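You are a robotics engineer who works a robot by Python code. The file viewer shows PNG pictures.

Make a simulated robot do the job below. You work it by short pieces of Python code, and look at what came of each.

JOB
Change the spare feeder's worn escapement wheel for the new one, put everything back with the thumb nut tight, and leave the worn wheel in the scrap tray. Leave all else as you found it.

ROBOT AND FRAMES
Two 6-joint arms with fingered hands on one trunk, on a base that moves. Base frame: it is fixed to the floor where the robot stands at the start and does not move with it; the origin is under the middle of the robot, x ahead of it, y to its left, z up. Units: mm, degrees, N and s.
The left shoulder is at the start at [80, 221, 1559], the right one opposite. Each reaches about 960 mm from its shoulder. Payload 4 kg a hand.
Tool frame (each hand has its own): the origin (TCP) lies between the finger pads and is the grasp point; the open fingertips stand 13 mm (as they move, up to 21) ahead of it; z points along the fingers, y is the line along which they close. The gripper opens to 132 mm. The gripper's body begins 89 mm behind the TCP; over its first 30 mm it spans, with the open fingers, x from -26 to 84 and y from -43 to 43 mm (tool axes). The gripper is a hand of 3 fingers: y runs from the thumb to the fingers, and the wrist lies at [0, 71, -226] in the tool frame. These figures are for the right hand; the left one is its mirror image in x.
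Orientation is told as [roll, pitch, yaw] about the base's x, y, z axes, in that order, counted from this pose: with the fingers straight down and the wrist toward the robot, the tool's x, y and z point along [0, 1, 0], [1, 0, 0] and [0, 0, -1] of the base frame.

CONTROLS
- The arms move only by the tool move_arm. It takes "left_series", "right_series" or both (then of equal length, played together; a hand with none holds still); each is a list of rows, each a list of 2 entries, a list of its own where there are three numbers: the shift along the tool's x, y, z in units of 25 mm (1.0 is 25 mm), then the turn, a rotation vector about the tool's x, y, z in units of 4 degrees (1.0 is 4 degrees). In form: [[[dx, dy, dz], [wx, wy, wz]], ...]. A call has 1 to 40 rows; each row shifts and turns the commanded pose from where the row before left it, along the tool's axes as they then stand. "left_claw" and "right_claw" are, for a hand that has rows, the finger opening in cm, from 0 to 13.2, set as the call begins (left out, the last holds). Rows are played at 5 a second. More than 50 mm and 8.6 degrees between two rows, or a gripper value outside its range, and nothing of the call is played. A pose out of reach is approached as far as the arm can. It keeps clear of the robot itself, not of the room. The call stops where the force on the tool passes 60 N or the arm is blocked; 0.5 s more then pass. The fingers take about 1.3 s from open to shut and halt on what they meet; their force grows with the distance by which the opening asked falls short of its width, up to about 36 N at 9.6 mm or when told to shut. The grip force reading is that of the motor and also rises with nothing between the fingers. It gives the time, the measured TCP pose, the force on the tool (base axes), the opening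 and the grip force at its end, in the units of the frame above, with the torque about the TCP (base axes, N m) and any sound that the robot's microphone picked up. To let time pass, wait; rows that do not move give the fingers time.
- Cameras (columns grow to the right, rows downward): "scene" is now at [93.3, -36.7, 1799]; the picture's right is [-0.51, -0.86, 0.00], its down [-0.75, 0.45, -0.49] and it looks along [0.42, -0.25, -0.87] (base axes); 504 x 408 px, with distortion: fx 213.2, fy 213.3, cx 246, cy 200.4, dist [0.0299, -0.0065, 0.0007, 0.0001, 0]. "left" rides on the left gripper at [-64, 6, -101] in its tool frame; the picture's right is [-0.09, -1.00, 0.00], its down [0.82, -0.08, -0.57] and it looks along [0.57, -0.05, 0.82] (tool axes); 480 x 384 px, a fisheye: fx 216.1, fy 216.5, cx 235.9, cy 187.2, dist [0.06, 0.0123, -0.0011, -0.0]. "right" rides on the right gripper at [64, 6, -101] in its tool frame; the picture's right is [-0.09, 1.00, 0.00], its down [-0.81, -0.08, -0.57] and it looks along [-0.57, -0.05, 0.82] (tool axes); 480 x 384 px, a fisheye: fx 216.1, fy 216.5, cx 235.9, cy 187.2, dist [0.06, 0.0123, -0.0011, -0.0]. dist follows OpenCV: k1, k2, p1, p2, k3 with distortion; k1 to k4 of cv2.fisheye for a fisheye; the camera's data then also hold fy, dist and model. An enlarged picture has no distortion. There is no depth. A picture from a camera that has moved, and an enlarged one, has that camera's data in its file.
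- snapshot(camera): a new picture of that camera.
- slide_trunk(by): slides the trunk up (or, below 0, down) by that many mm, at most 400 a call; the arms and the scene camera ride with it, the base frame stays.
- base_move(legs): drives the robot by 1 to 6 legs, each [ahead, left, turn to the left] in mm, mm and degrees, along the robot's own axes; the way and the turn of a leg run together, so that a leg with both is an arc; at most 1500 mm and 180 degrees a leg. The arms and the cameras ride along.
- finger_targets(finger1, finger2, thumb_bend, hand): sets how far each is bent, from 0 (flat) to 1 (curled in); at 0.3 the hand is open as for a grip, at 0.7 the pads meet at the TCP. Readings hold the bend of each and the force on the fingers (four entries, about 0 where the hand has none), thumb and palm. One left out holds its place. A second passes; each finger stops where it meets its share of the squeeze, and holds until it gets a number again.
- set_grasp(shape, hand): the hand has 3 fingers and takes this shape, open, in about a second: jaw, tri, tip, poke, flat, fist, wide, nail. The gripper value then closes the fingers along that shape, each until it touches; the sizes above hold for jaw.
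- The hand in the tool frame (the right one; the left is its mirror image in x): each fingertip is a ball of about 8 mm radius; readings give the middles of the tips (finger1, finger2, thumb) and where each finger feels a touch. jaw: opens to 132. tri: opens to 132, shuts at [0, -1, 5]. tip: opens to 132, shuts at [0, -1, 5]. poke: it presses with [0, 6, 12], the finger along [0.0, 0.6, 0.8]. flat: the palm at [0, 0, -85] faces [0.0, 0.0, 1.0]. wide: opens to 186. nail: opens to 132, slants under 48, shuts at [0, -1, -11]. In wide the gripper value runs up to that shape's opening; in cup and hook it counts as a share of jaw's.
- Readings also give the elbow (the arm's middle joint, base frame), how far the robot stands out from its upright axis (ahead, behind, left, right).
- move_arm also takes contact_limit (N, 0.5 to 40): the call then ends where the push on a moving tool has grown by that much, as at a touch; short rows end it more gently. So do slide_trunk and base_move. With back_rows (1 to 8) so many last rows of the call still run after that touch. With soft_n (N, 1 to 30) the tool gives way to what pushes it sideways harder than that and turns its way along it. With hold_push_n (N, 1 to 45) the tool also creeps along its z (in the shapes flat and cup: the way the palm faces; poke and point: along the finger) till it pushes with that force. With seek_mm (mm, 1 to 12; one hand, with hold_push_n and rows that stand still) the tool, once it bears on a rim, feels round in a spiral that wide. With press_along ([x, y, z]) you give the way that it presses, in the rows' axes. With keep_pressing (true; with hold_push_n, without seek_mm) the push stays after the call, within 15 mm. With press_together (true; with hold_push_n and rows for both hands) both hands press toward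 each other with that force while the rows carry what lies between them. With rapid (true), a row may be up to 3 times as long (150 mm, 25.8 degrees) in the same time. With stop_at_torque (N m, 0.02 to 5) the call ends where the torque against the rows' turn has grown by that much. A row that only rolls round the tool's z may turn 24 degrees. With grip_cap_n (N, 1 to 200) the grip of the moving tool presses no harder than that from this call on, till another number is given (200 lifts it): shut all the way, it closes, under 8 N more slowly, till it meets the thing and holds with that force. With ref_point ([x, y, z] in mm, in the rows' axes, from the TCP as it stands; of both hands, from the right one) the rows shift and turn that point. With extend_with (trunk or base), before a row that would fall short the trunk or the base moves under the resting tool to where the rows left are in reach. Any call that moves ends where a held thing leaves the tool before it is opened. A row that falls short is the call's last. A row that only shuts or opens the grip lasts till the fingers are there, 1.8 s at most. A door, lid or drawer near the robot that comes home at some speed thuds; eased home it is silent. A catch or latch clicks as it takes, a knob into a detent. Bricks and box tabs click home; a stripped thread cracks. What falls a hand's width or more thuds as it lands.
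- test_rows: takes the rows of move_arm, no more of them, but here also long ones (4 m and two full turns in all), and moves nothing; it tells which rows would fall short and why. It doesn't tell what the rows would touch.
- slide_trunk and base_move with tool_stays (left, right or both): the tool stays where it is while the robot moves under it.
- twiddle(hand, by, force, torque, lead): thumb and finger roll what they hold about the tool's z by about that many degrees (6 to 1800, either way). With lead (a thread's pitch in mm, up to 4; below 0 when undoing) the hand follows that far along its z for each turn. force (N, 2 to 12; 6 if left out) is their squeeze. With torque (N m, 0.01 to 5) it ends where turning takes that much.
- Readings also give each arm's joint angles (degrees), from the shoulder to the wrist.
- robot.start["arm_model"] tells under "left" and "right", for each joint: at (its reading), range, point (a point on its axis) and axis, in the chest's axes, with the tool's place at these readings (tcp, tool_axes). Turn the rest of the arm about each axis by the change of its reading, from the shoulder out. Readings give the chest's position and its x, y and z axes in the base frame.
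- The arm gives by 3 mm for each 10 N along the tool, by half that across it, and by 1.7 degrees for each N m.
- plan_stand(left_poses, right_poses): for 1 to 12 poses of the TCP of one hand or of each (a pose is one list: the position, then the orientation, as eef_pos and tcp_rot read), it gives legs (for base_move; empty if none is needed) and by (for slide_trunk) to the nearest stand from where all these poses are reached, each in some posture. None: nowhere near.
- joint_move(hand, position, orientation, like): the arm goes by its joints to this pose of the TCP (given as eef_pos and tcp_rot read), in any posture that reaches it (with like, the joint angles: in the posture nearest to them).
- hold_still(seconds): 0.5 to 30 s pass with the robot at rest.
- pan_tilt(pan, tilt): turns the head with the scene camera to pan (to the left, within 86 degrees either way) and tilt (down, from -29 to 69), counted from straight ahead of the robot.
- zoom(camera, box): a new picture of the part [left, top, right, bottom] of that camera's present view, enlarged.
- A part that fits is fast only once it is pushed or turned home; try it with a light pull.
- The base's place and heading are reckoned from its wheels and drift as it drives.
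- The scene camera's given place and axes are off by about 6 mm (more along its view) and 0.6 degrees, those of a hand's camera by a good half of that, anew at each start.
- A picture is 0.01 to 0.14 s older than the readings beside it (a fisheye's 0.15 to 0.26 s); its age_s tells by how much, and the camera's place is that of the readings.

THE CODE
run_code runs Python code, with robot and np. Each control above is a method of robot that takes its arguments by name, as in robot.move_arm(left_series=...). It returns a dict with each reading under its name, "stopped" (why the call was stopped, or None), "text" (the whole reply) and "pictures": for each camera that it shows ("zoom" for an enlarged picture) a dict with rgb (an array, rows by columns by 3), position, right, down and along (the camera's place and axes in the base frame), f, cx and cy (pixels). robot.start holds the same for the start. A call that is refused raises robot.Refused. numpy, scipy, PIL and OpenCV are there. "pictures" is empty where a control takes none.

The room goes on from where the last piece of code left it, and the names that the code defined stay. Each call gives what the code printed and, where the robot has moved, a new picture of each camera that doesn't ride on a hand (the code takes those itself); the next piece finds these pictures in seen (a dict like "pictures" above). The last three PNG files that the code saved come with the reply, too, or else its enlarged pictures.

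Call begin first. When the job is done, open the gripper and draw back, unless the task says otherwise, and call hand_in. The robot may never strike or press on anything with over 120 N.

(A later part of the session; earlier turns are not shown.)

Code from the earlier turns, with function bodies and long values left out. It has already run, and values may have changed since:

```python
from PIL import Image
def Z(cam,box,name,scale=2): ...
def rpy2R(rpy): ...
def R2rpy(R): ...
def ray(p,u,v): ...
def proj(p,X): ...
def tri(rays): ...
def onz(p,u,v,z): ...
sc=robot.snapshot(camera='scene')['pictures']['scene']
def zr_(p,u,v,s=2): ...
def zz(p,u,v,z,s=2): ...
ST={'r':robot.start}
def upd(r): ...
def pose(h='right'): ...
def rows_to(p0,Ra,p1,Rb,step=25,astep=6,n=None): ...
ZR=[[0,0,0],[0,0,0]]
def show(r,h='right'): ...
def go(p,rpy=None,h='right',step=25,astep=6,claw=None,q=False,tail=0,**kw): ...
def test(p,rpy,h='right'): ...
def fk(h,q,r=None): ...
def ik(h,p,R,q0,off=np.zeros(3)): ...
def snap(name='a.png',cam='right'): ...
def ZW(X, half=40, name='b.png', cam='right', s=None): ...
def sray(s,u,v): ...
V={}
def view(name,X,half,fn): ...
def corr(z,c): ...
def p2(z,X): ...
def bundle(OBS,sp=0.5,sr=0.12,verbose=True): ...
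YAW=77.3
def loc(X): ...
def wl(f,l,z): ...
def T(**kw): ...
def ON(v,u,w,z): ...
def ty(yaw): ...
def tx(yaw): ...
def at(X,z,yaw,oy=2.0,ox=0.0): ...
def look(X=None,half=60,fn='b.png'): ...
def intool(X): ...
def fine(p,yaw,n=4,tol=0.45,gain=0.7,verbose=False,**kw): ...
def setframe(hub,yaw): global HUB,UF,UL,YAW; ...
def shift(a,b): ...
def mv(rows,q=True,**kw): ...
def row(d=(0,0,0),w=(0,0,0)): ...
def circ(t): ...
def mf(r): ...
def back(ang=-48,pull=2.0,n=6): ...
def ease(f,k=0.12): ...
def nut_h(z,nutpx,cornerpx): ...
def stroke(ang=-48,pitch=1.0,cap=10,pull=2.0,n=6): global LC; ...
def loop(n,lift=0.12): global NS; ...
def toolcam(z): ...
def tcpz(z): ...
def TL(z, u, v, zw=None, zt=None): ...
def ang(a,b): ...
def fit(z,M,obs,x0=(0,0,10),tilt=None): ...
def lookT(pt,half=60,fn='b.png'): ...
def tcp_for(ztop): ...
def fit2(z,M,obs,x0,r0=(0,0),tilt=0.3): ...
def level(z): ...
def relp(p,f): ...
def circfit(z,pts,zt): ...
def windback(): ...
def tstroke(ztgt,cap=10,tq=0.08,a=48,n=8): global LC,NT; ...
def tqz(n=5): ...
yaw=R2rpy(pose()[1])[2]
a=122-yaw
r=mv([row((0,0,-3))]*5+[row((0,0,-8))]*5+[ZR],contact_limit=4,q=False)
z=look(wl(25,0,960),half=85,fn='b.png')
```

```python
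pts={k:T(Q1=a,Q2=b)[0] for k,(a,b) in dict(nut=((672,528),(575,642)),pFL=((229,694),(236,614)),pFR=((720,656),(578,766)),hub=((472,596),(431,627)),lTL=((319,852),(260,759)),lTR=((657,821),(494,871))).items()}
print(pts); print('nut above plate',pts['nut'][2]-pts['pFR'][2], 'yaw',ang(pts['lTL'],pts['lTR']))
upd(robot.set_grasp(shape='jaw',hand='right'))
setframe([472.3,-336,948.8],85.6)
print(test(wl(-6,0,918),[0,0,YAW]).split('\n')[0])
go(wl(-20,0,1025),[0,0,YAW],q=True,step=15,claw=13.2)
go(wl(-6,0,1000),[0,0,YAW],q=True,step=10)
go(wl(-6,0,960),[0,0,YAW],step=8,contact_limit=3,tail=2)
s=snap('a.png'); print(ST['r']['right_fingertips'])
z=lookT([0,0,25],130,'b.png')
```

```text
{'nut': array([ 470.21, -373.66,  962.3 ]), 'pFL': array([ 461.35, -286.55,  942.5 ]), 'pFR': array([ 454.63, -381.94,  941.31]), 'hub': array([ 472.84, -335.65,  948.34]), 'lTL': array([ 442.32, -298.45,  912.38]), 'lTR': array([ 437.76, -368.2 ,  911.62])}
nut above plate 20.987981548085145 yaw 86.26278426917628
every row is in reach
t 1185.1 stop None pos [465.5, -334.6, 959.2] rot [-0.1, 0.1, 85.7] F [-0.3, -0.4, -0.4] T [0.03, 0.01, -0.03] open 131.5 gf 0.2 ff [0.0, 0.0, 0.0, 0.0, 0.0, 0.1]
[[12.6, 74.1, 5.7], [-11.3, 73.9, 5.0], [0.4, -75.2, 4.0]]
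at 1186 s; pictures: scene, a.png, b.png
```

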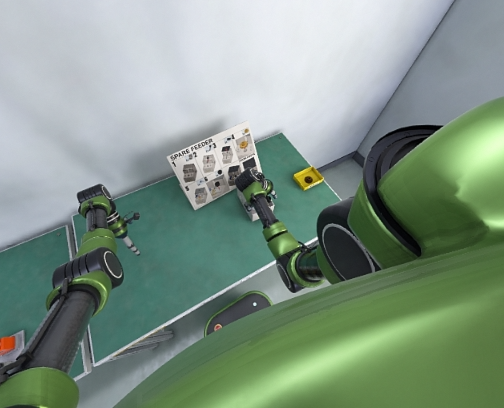

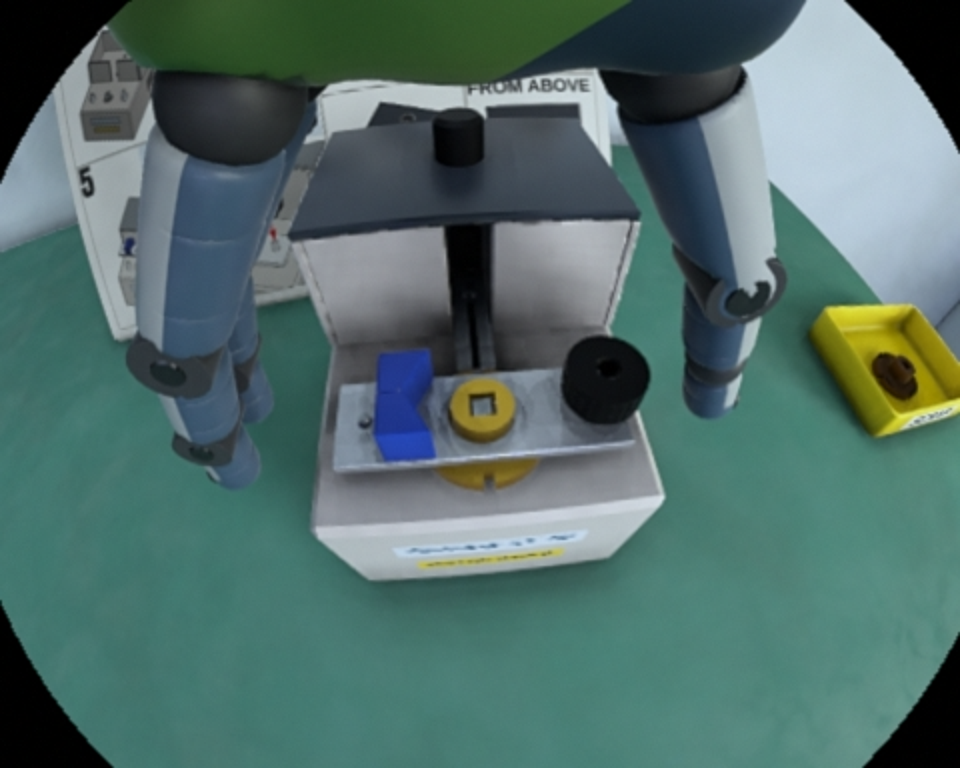

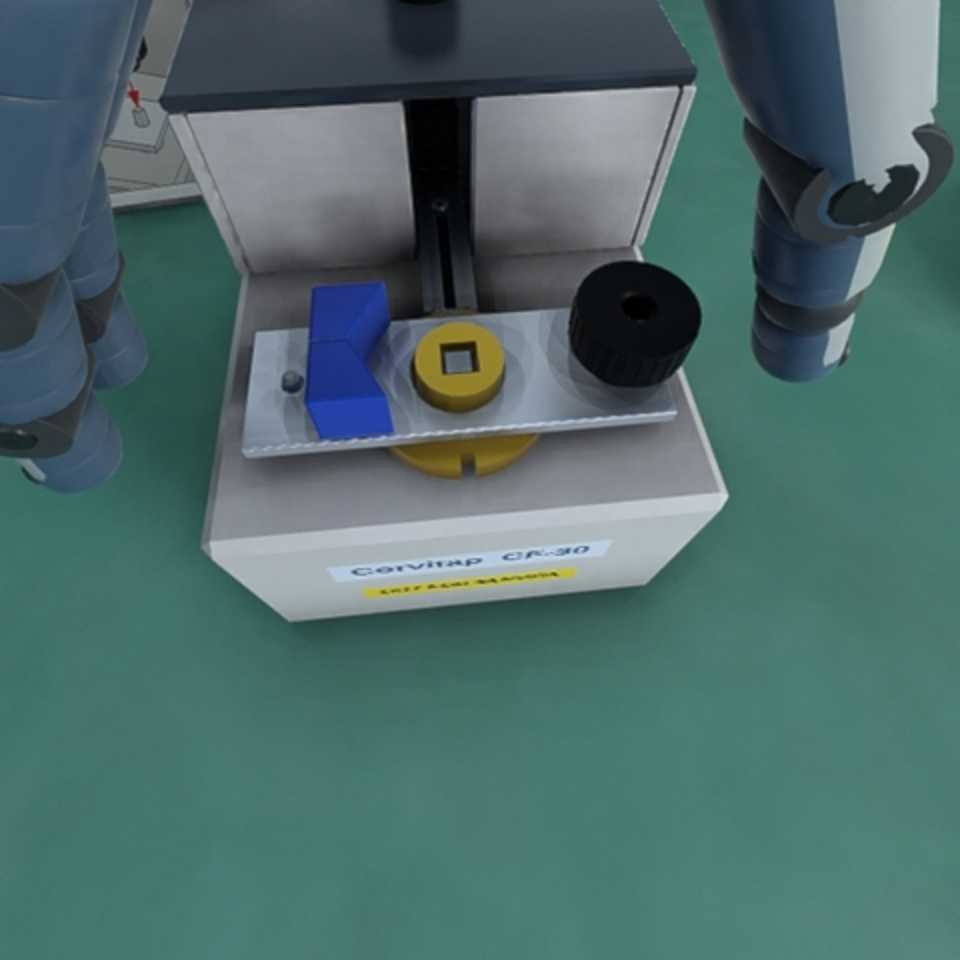

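```python
go(wl(-10,0,950),[0,0,YAW],step=4,contact_limit=3,q=True)
r=go(wl(-10,0,925),[0,0,YAW],step=3,contact_limit=3,tail=2)
if not r['stopped']:
    r=mv([ZR]*8,right_claw=10.5,grip_cap_n=20,q=False); print(r.get('right_touch'),mf(r))
s=snap('a.png')
```

```text
t 1189.8 stop None pos [461.9, -335.1, 923.5] rot [0.1, 0.0, 85.2] F [0.5, 0.7, -0.2] T [0.02, 0.01, 0.0] open 131.5 gf 0.1 ff [0.0, 0.1, 0.1, 0.1, 0.0, 0.0]
t 1192.0 stop None pos [461.5, -335.8, 925.3] rot [0.1, 0.0, 85.2] F [0.1, -3.8, 2.3] T [0.06, -0.02, -0.01] open 123.4 gf 20.1 ff [8.4, 9.3, 0.0, 0.0, 20.5, 0.1]
[[10.5, 59.9, 2.8], [-11.9, 59.5, 4.1], [0.3, -60.3, -4.4]] [-0.12 -1.99  1.26]
at 1192 s; pictures: scene, a.png
```

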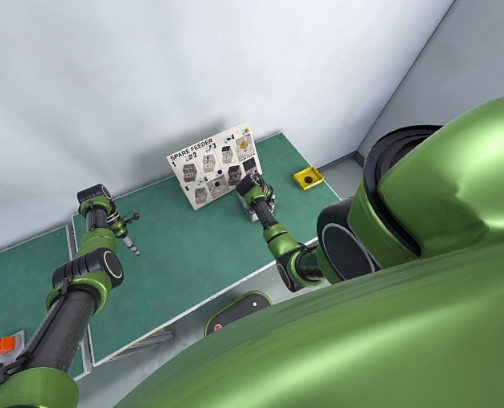

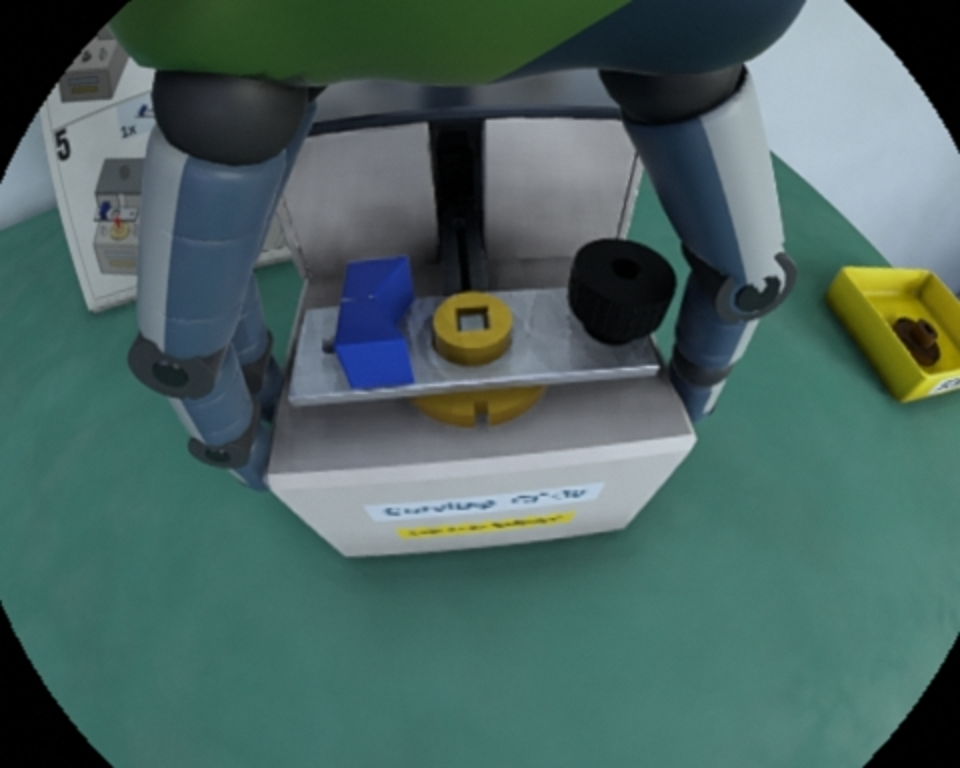

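```python
p_,R_=pose()
r=go([450.0,-314.8,p_[2]],[0.1,0,76.8],step=1.2,astep=0.5,contact_limit=18,tail=3); print(r.get('right_touch'),mf(r))
z=lookT([10,0,0],130,'b.png')
```

```text
t 1196.8 stop None pos [454.7, -318.3, 925.5] rot [-0.3, 0.1, 77.4] F [9.3, -11.0, 0.5] T [-0.03, 0.01, 0.09] open 120.9 gf 20.7 ff [6.7, 8.0, 0.0, 0.0, 23.1, 0.1]
[[10.9, 58.5, 4.5], [-12.2, 58.8, 5.9], [0.1, -60.6, -4.4]] [  8.62 -10.12   0.8 ]
at 1198 s; pictures: scene, b.png
```

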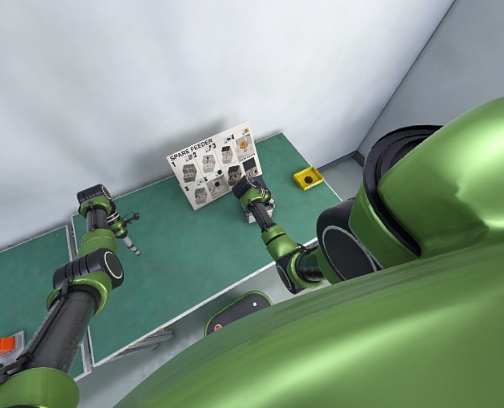

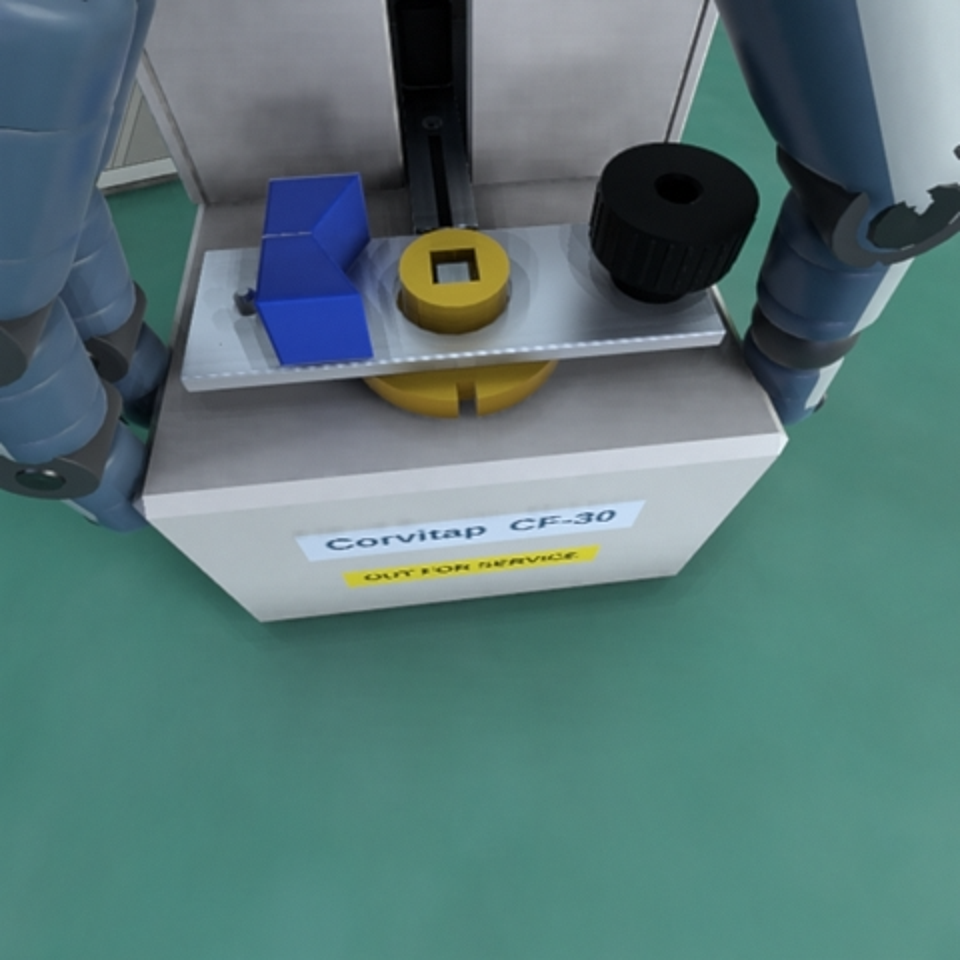

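```python
h=ON(z,455,266,948.8); print(h)
d=np.array([460,-317.6,0])-h; d[2]=0; print(d)
if np.linalg.norm(d)<9:
    dt=pose()[1].T@d
    r=mv([row(dt/5)]*5+[ZR]*3,contact_limit=10,q=False)
for i in range(3):
    f=mf(ST['r']); 
    if np.linalg.norm(f[:2])<2.5: break
    dt=pose()[1].T@np.array([f[0],f[1],0])*0.22
    r=mv([row(dt/2)]*2+[ZR]*4,q=False)
r=mv([ZR]*7,right_claw=13.2,q=False)
r=mv([row((0,0,-4))]*12+[row((0,0,-8))]*5+[ZR],contact_limit=4,q=False)
s=snap('a.png')
```

```text
[ 464.73 -321.34  948.8 ]
[-4.73  3.74  0.  ]
t 1199.5 stop None pos [449.5, -315.6, 925.7] rot [-0.3, 0.0, 76.8] F [9.6, -9.8, 0.3] T [-0.01, -0.06, -0.14] open 120.8 gf 20.6 ff [6.8, 8.0, 0.0, 0.0, 22.7, 0.1]
t 1200.8 stop None pos [449.6, -316.1, 925.6] rot [-0.2, -0.1, 76.9] F [7.1, -7.8, 0.7] T [-0.01, 0.0, -0.18] open 120.5 gf 20.3 ff [7.3, 8.3, 0.0, 0.1, 21.5, 0.0]
t 1202.1 stop None pos [449.9, -315.0, 925.6] rot [-0.2, 0.1, 76.8] F [2.2, -4.9, 0.9] T [-0.06, 0.0, 0.0] open 120.2 gf 20.0 ff [7.5, 8.7, 0.0, 0.1, 20.6, 0.0]
t 1203.4 stop None pos [449.9, -315.3, 925.5] rot [-0.1, 0.2, 76.8] F [1.8, -2.8, 1.5] T [-0.02, 0.0, -0.09] open 119.9 gf 20.2 ff [8.0, 9.1, 0.0, 0.0, 19.8, 0.0]
t 1206.0 stop None pos [450.0, -314.9, 925.9] rot [-0.1, 0.0, 76.9] F [-0.2, 0.6, -0.2] T [-0.01, 0.01, 0.0] open 132.1 gf 0.0 ff [0.0, 0.0, 0.0, 0.0, 0.0, 0.1]
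t 1210.6 stop None pos [451.3, -315.3, 1012.0] rot [-0.1, 0.0, 76.9] F [-0.3, 0.9, 0.3] T [-0.02, 0.02, 0.05] open 132.1 gf 0.1 ff [0.0, 0.1, 0.1, 0.0, 0.1, 0.1]
at 1211 s; pictures: scene, a.png
```

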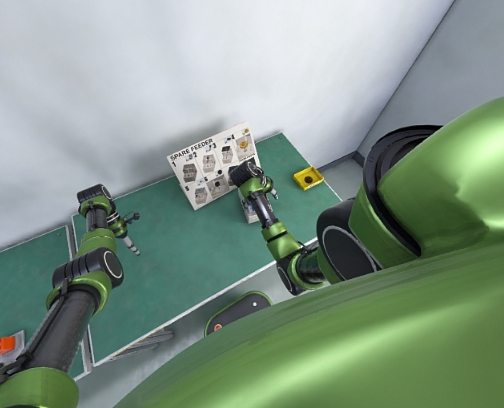

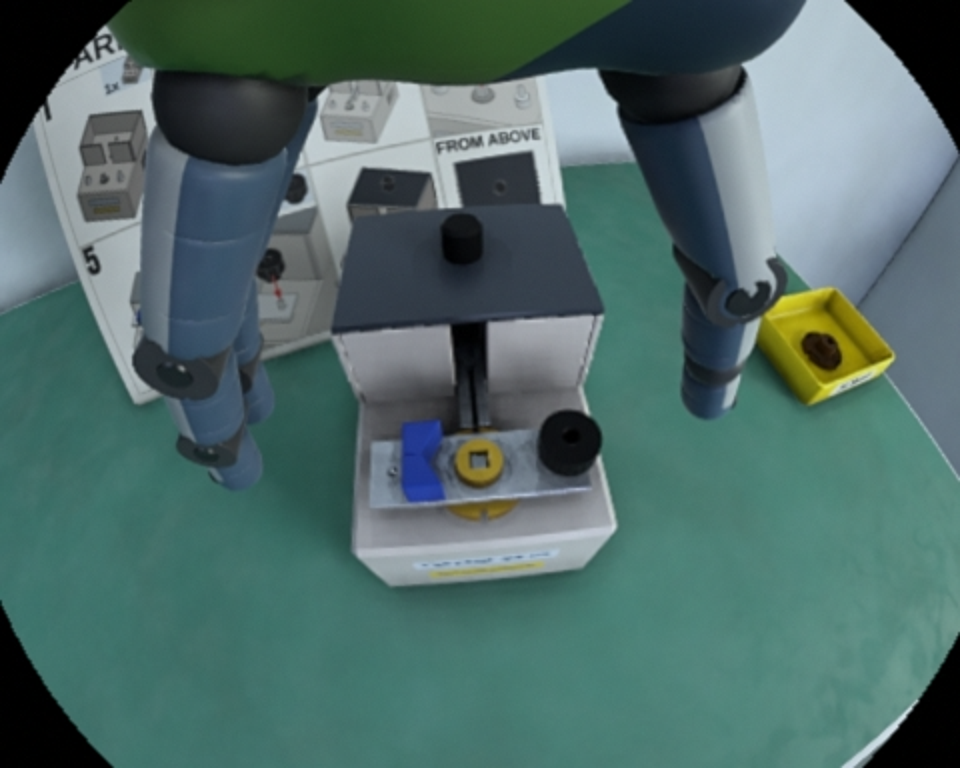

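```python
go([340,-300,1020],[0,0,77],q=True,step=15,tail=3)
z=look([450,-310,930],55,'a.png')
go([230,-600,1015],[0,0,77],q=True)
r=upd(robot.slide_trunk(by=-20)); show(r); print(r['left_eef_pos'],r['left_opening'])
upd(robot.hold_still(seconds=1))
Z('scene',[205,150,335,250],'b.png')
s1=robot.snapshot(camera='scene')['pictures']['scene']
a=Image.fromarray(sc['rgb'][105:250,150:340]).resize((570,435),Image.BICUBIC); b=Image.fromarray(s1['rgb'][105:250,150:340]).resize((570,435),Image.BICUBIC)
Image.fromarray(np.hstack([np.array(a),np.array(b)])).save('c.png')
```

```text
t 1217.8 stop None pos [232.1, -599.3, 997.2] rot [0.1, 0.0, 76.9] F [0.0, 0.0, -0.4] T [-0.01, -0.01, 0.05] open 132.1 gf 0.0 ff [0.0, 0.0, 0.0, 0.1, 0.1, 0.0]
[600.2, 221.1, 943.1] 132.1
at 1219 s; pictures: scene, a.png, b.png, c.png
```

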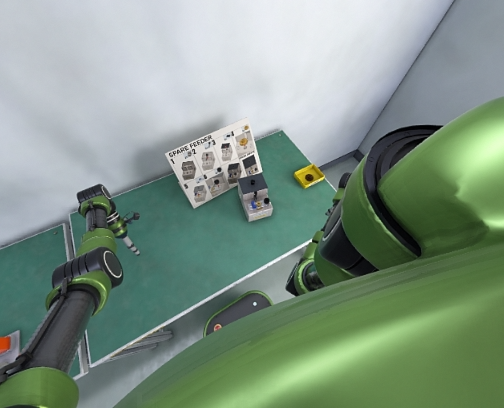

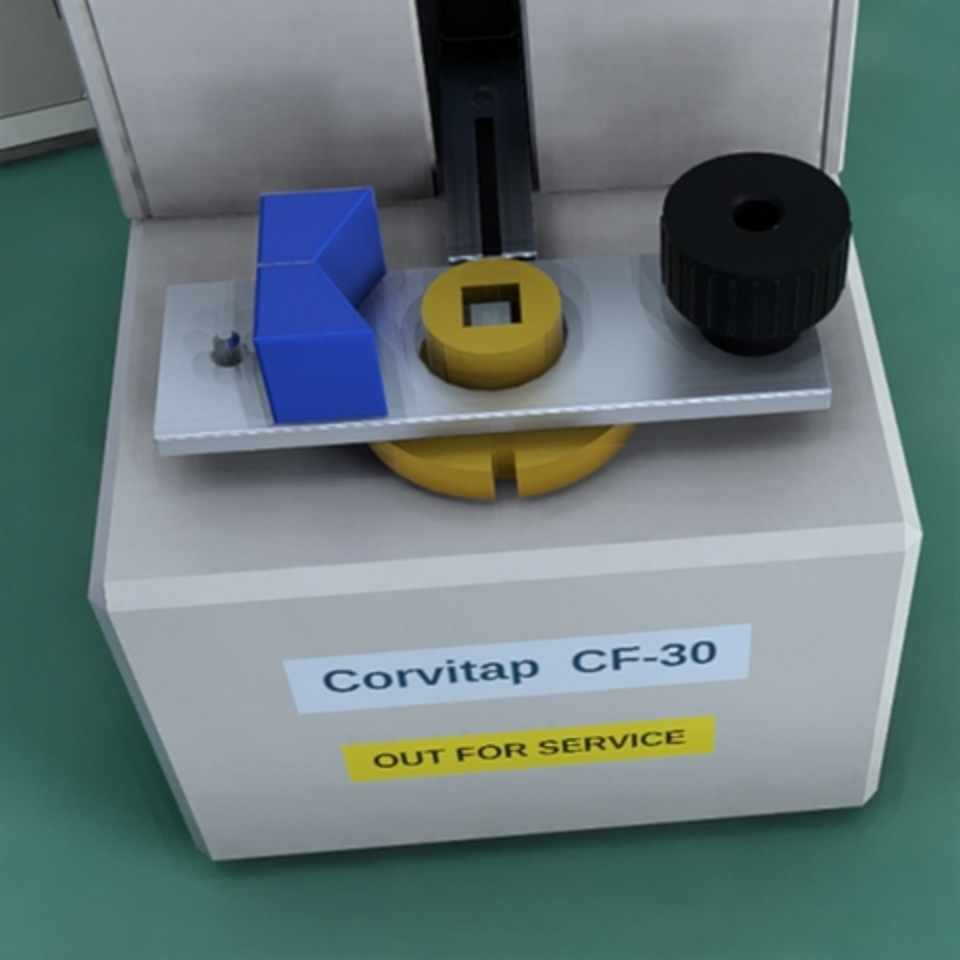

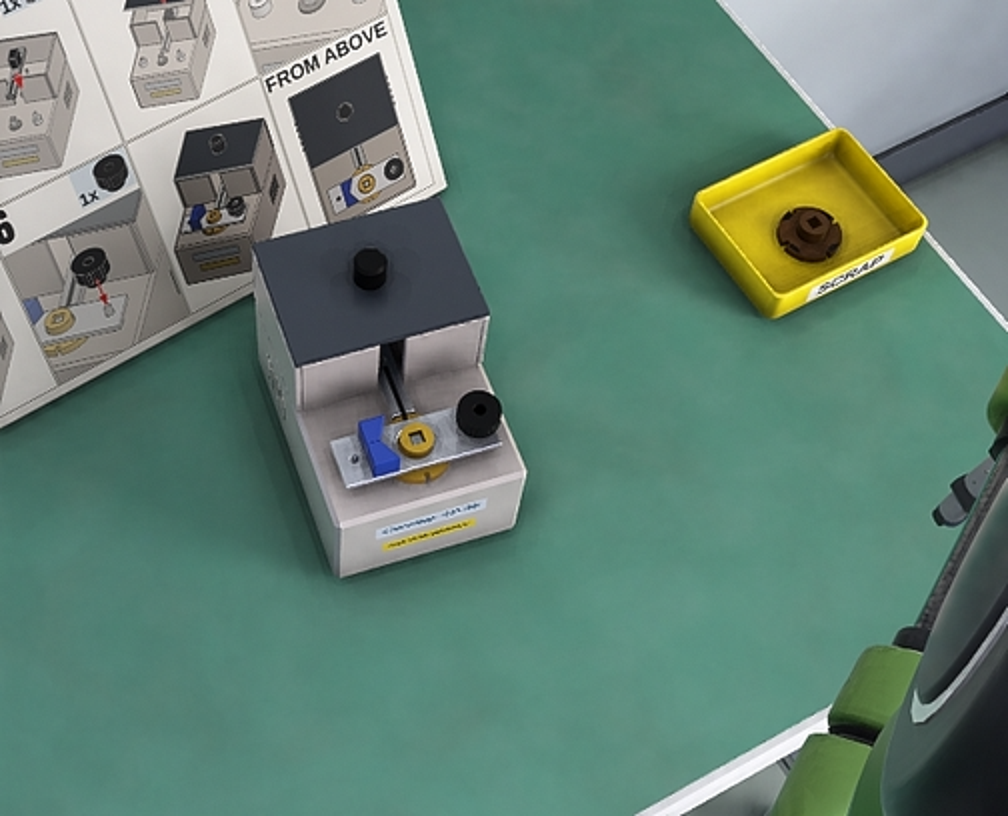

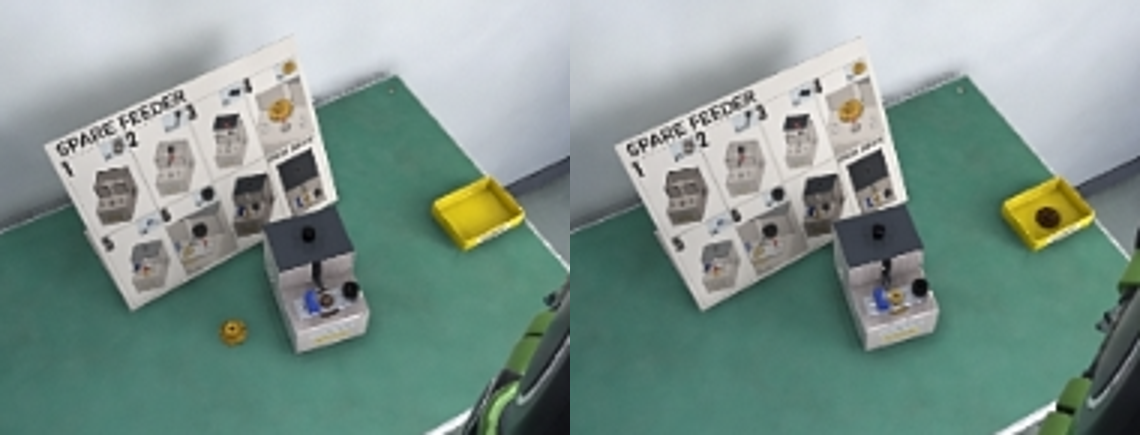

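Request:
hand_in()

```text
Handed in.
```

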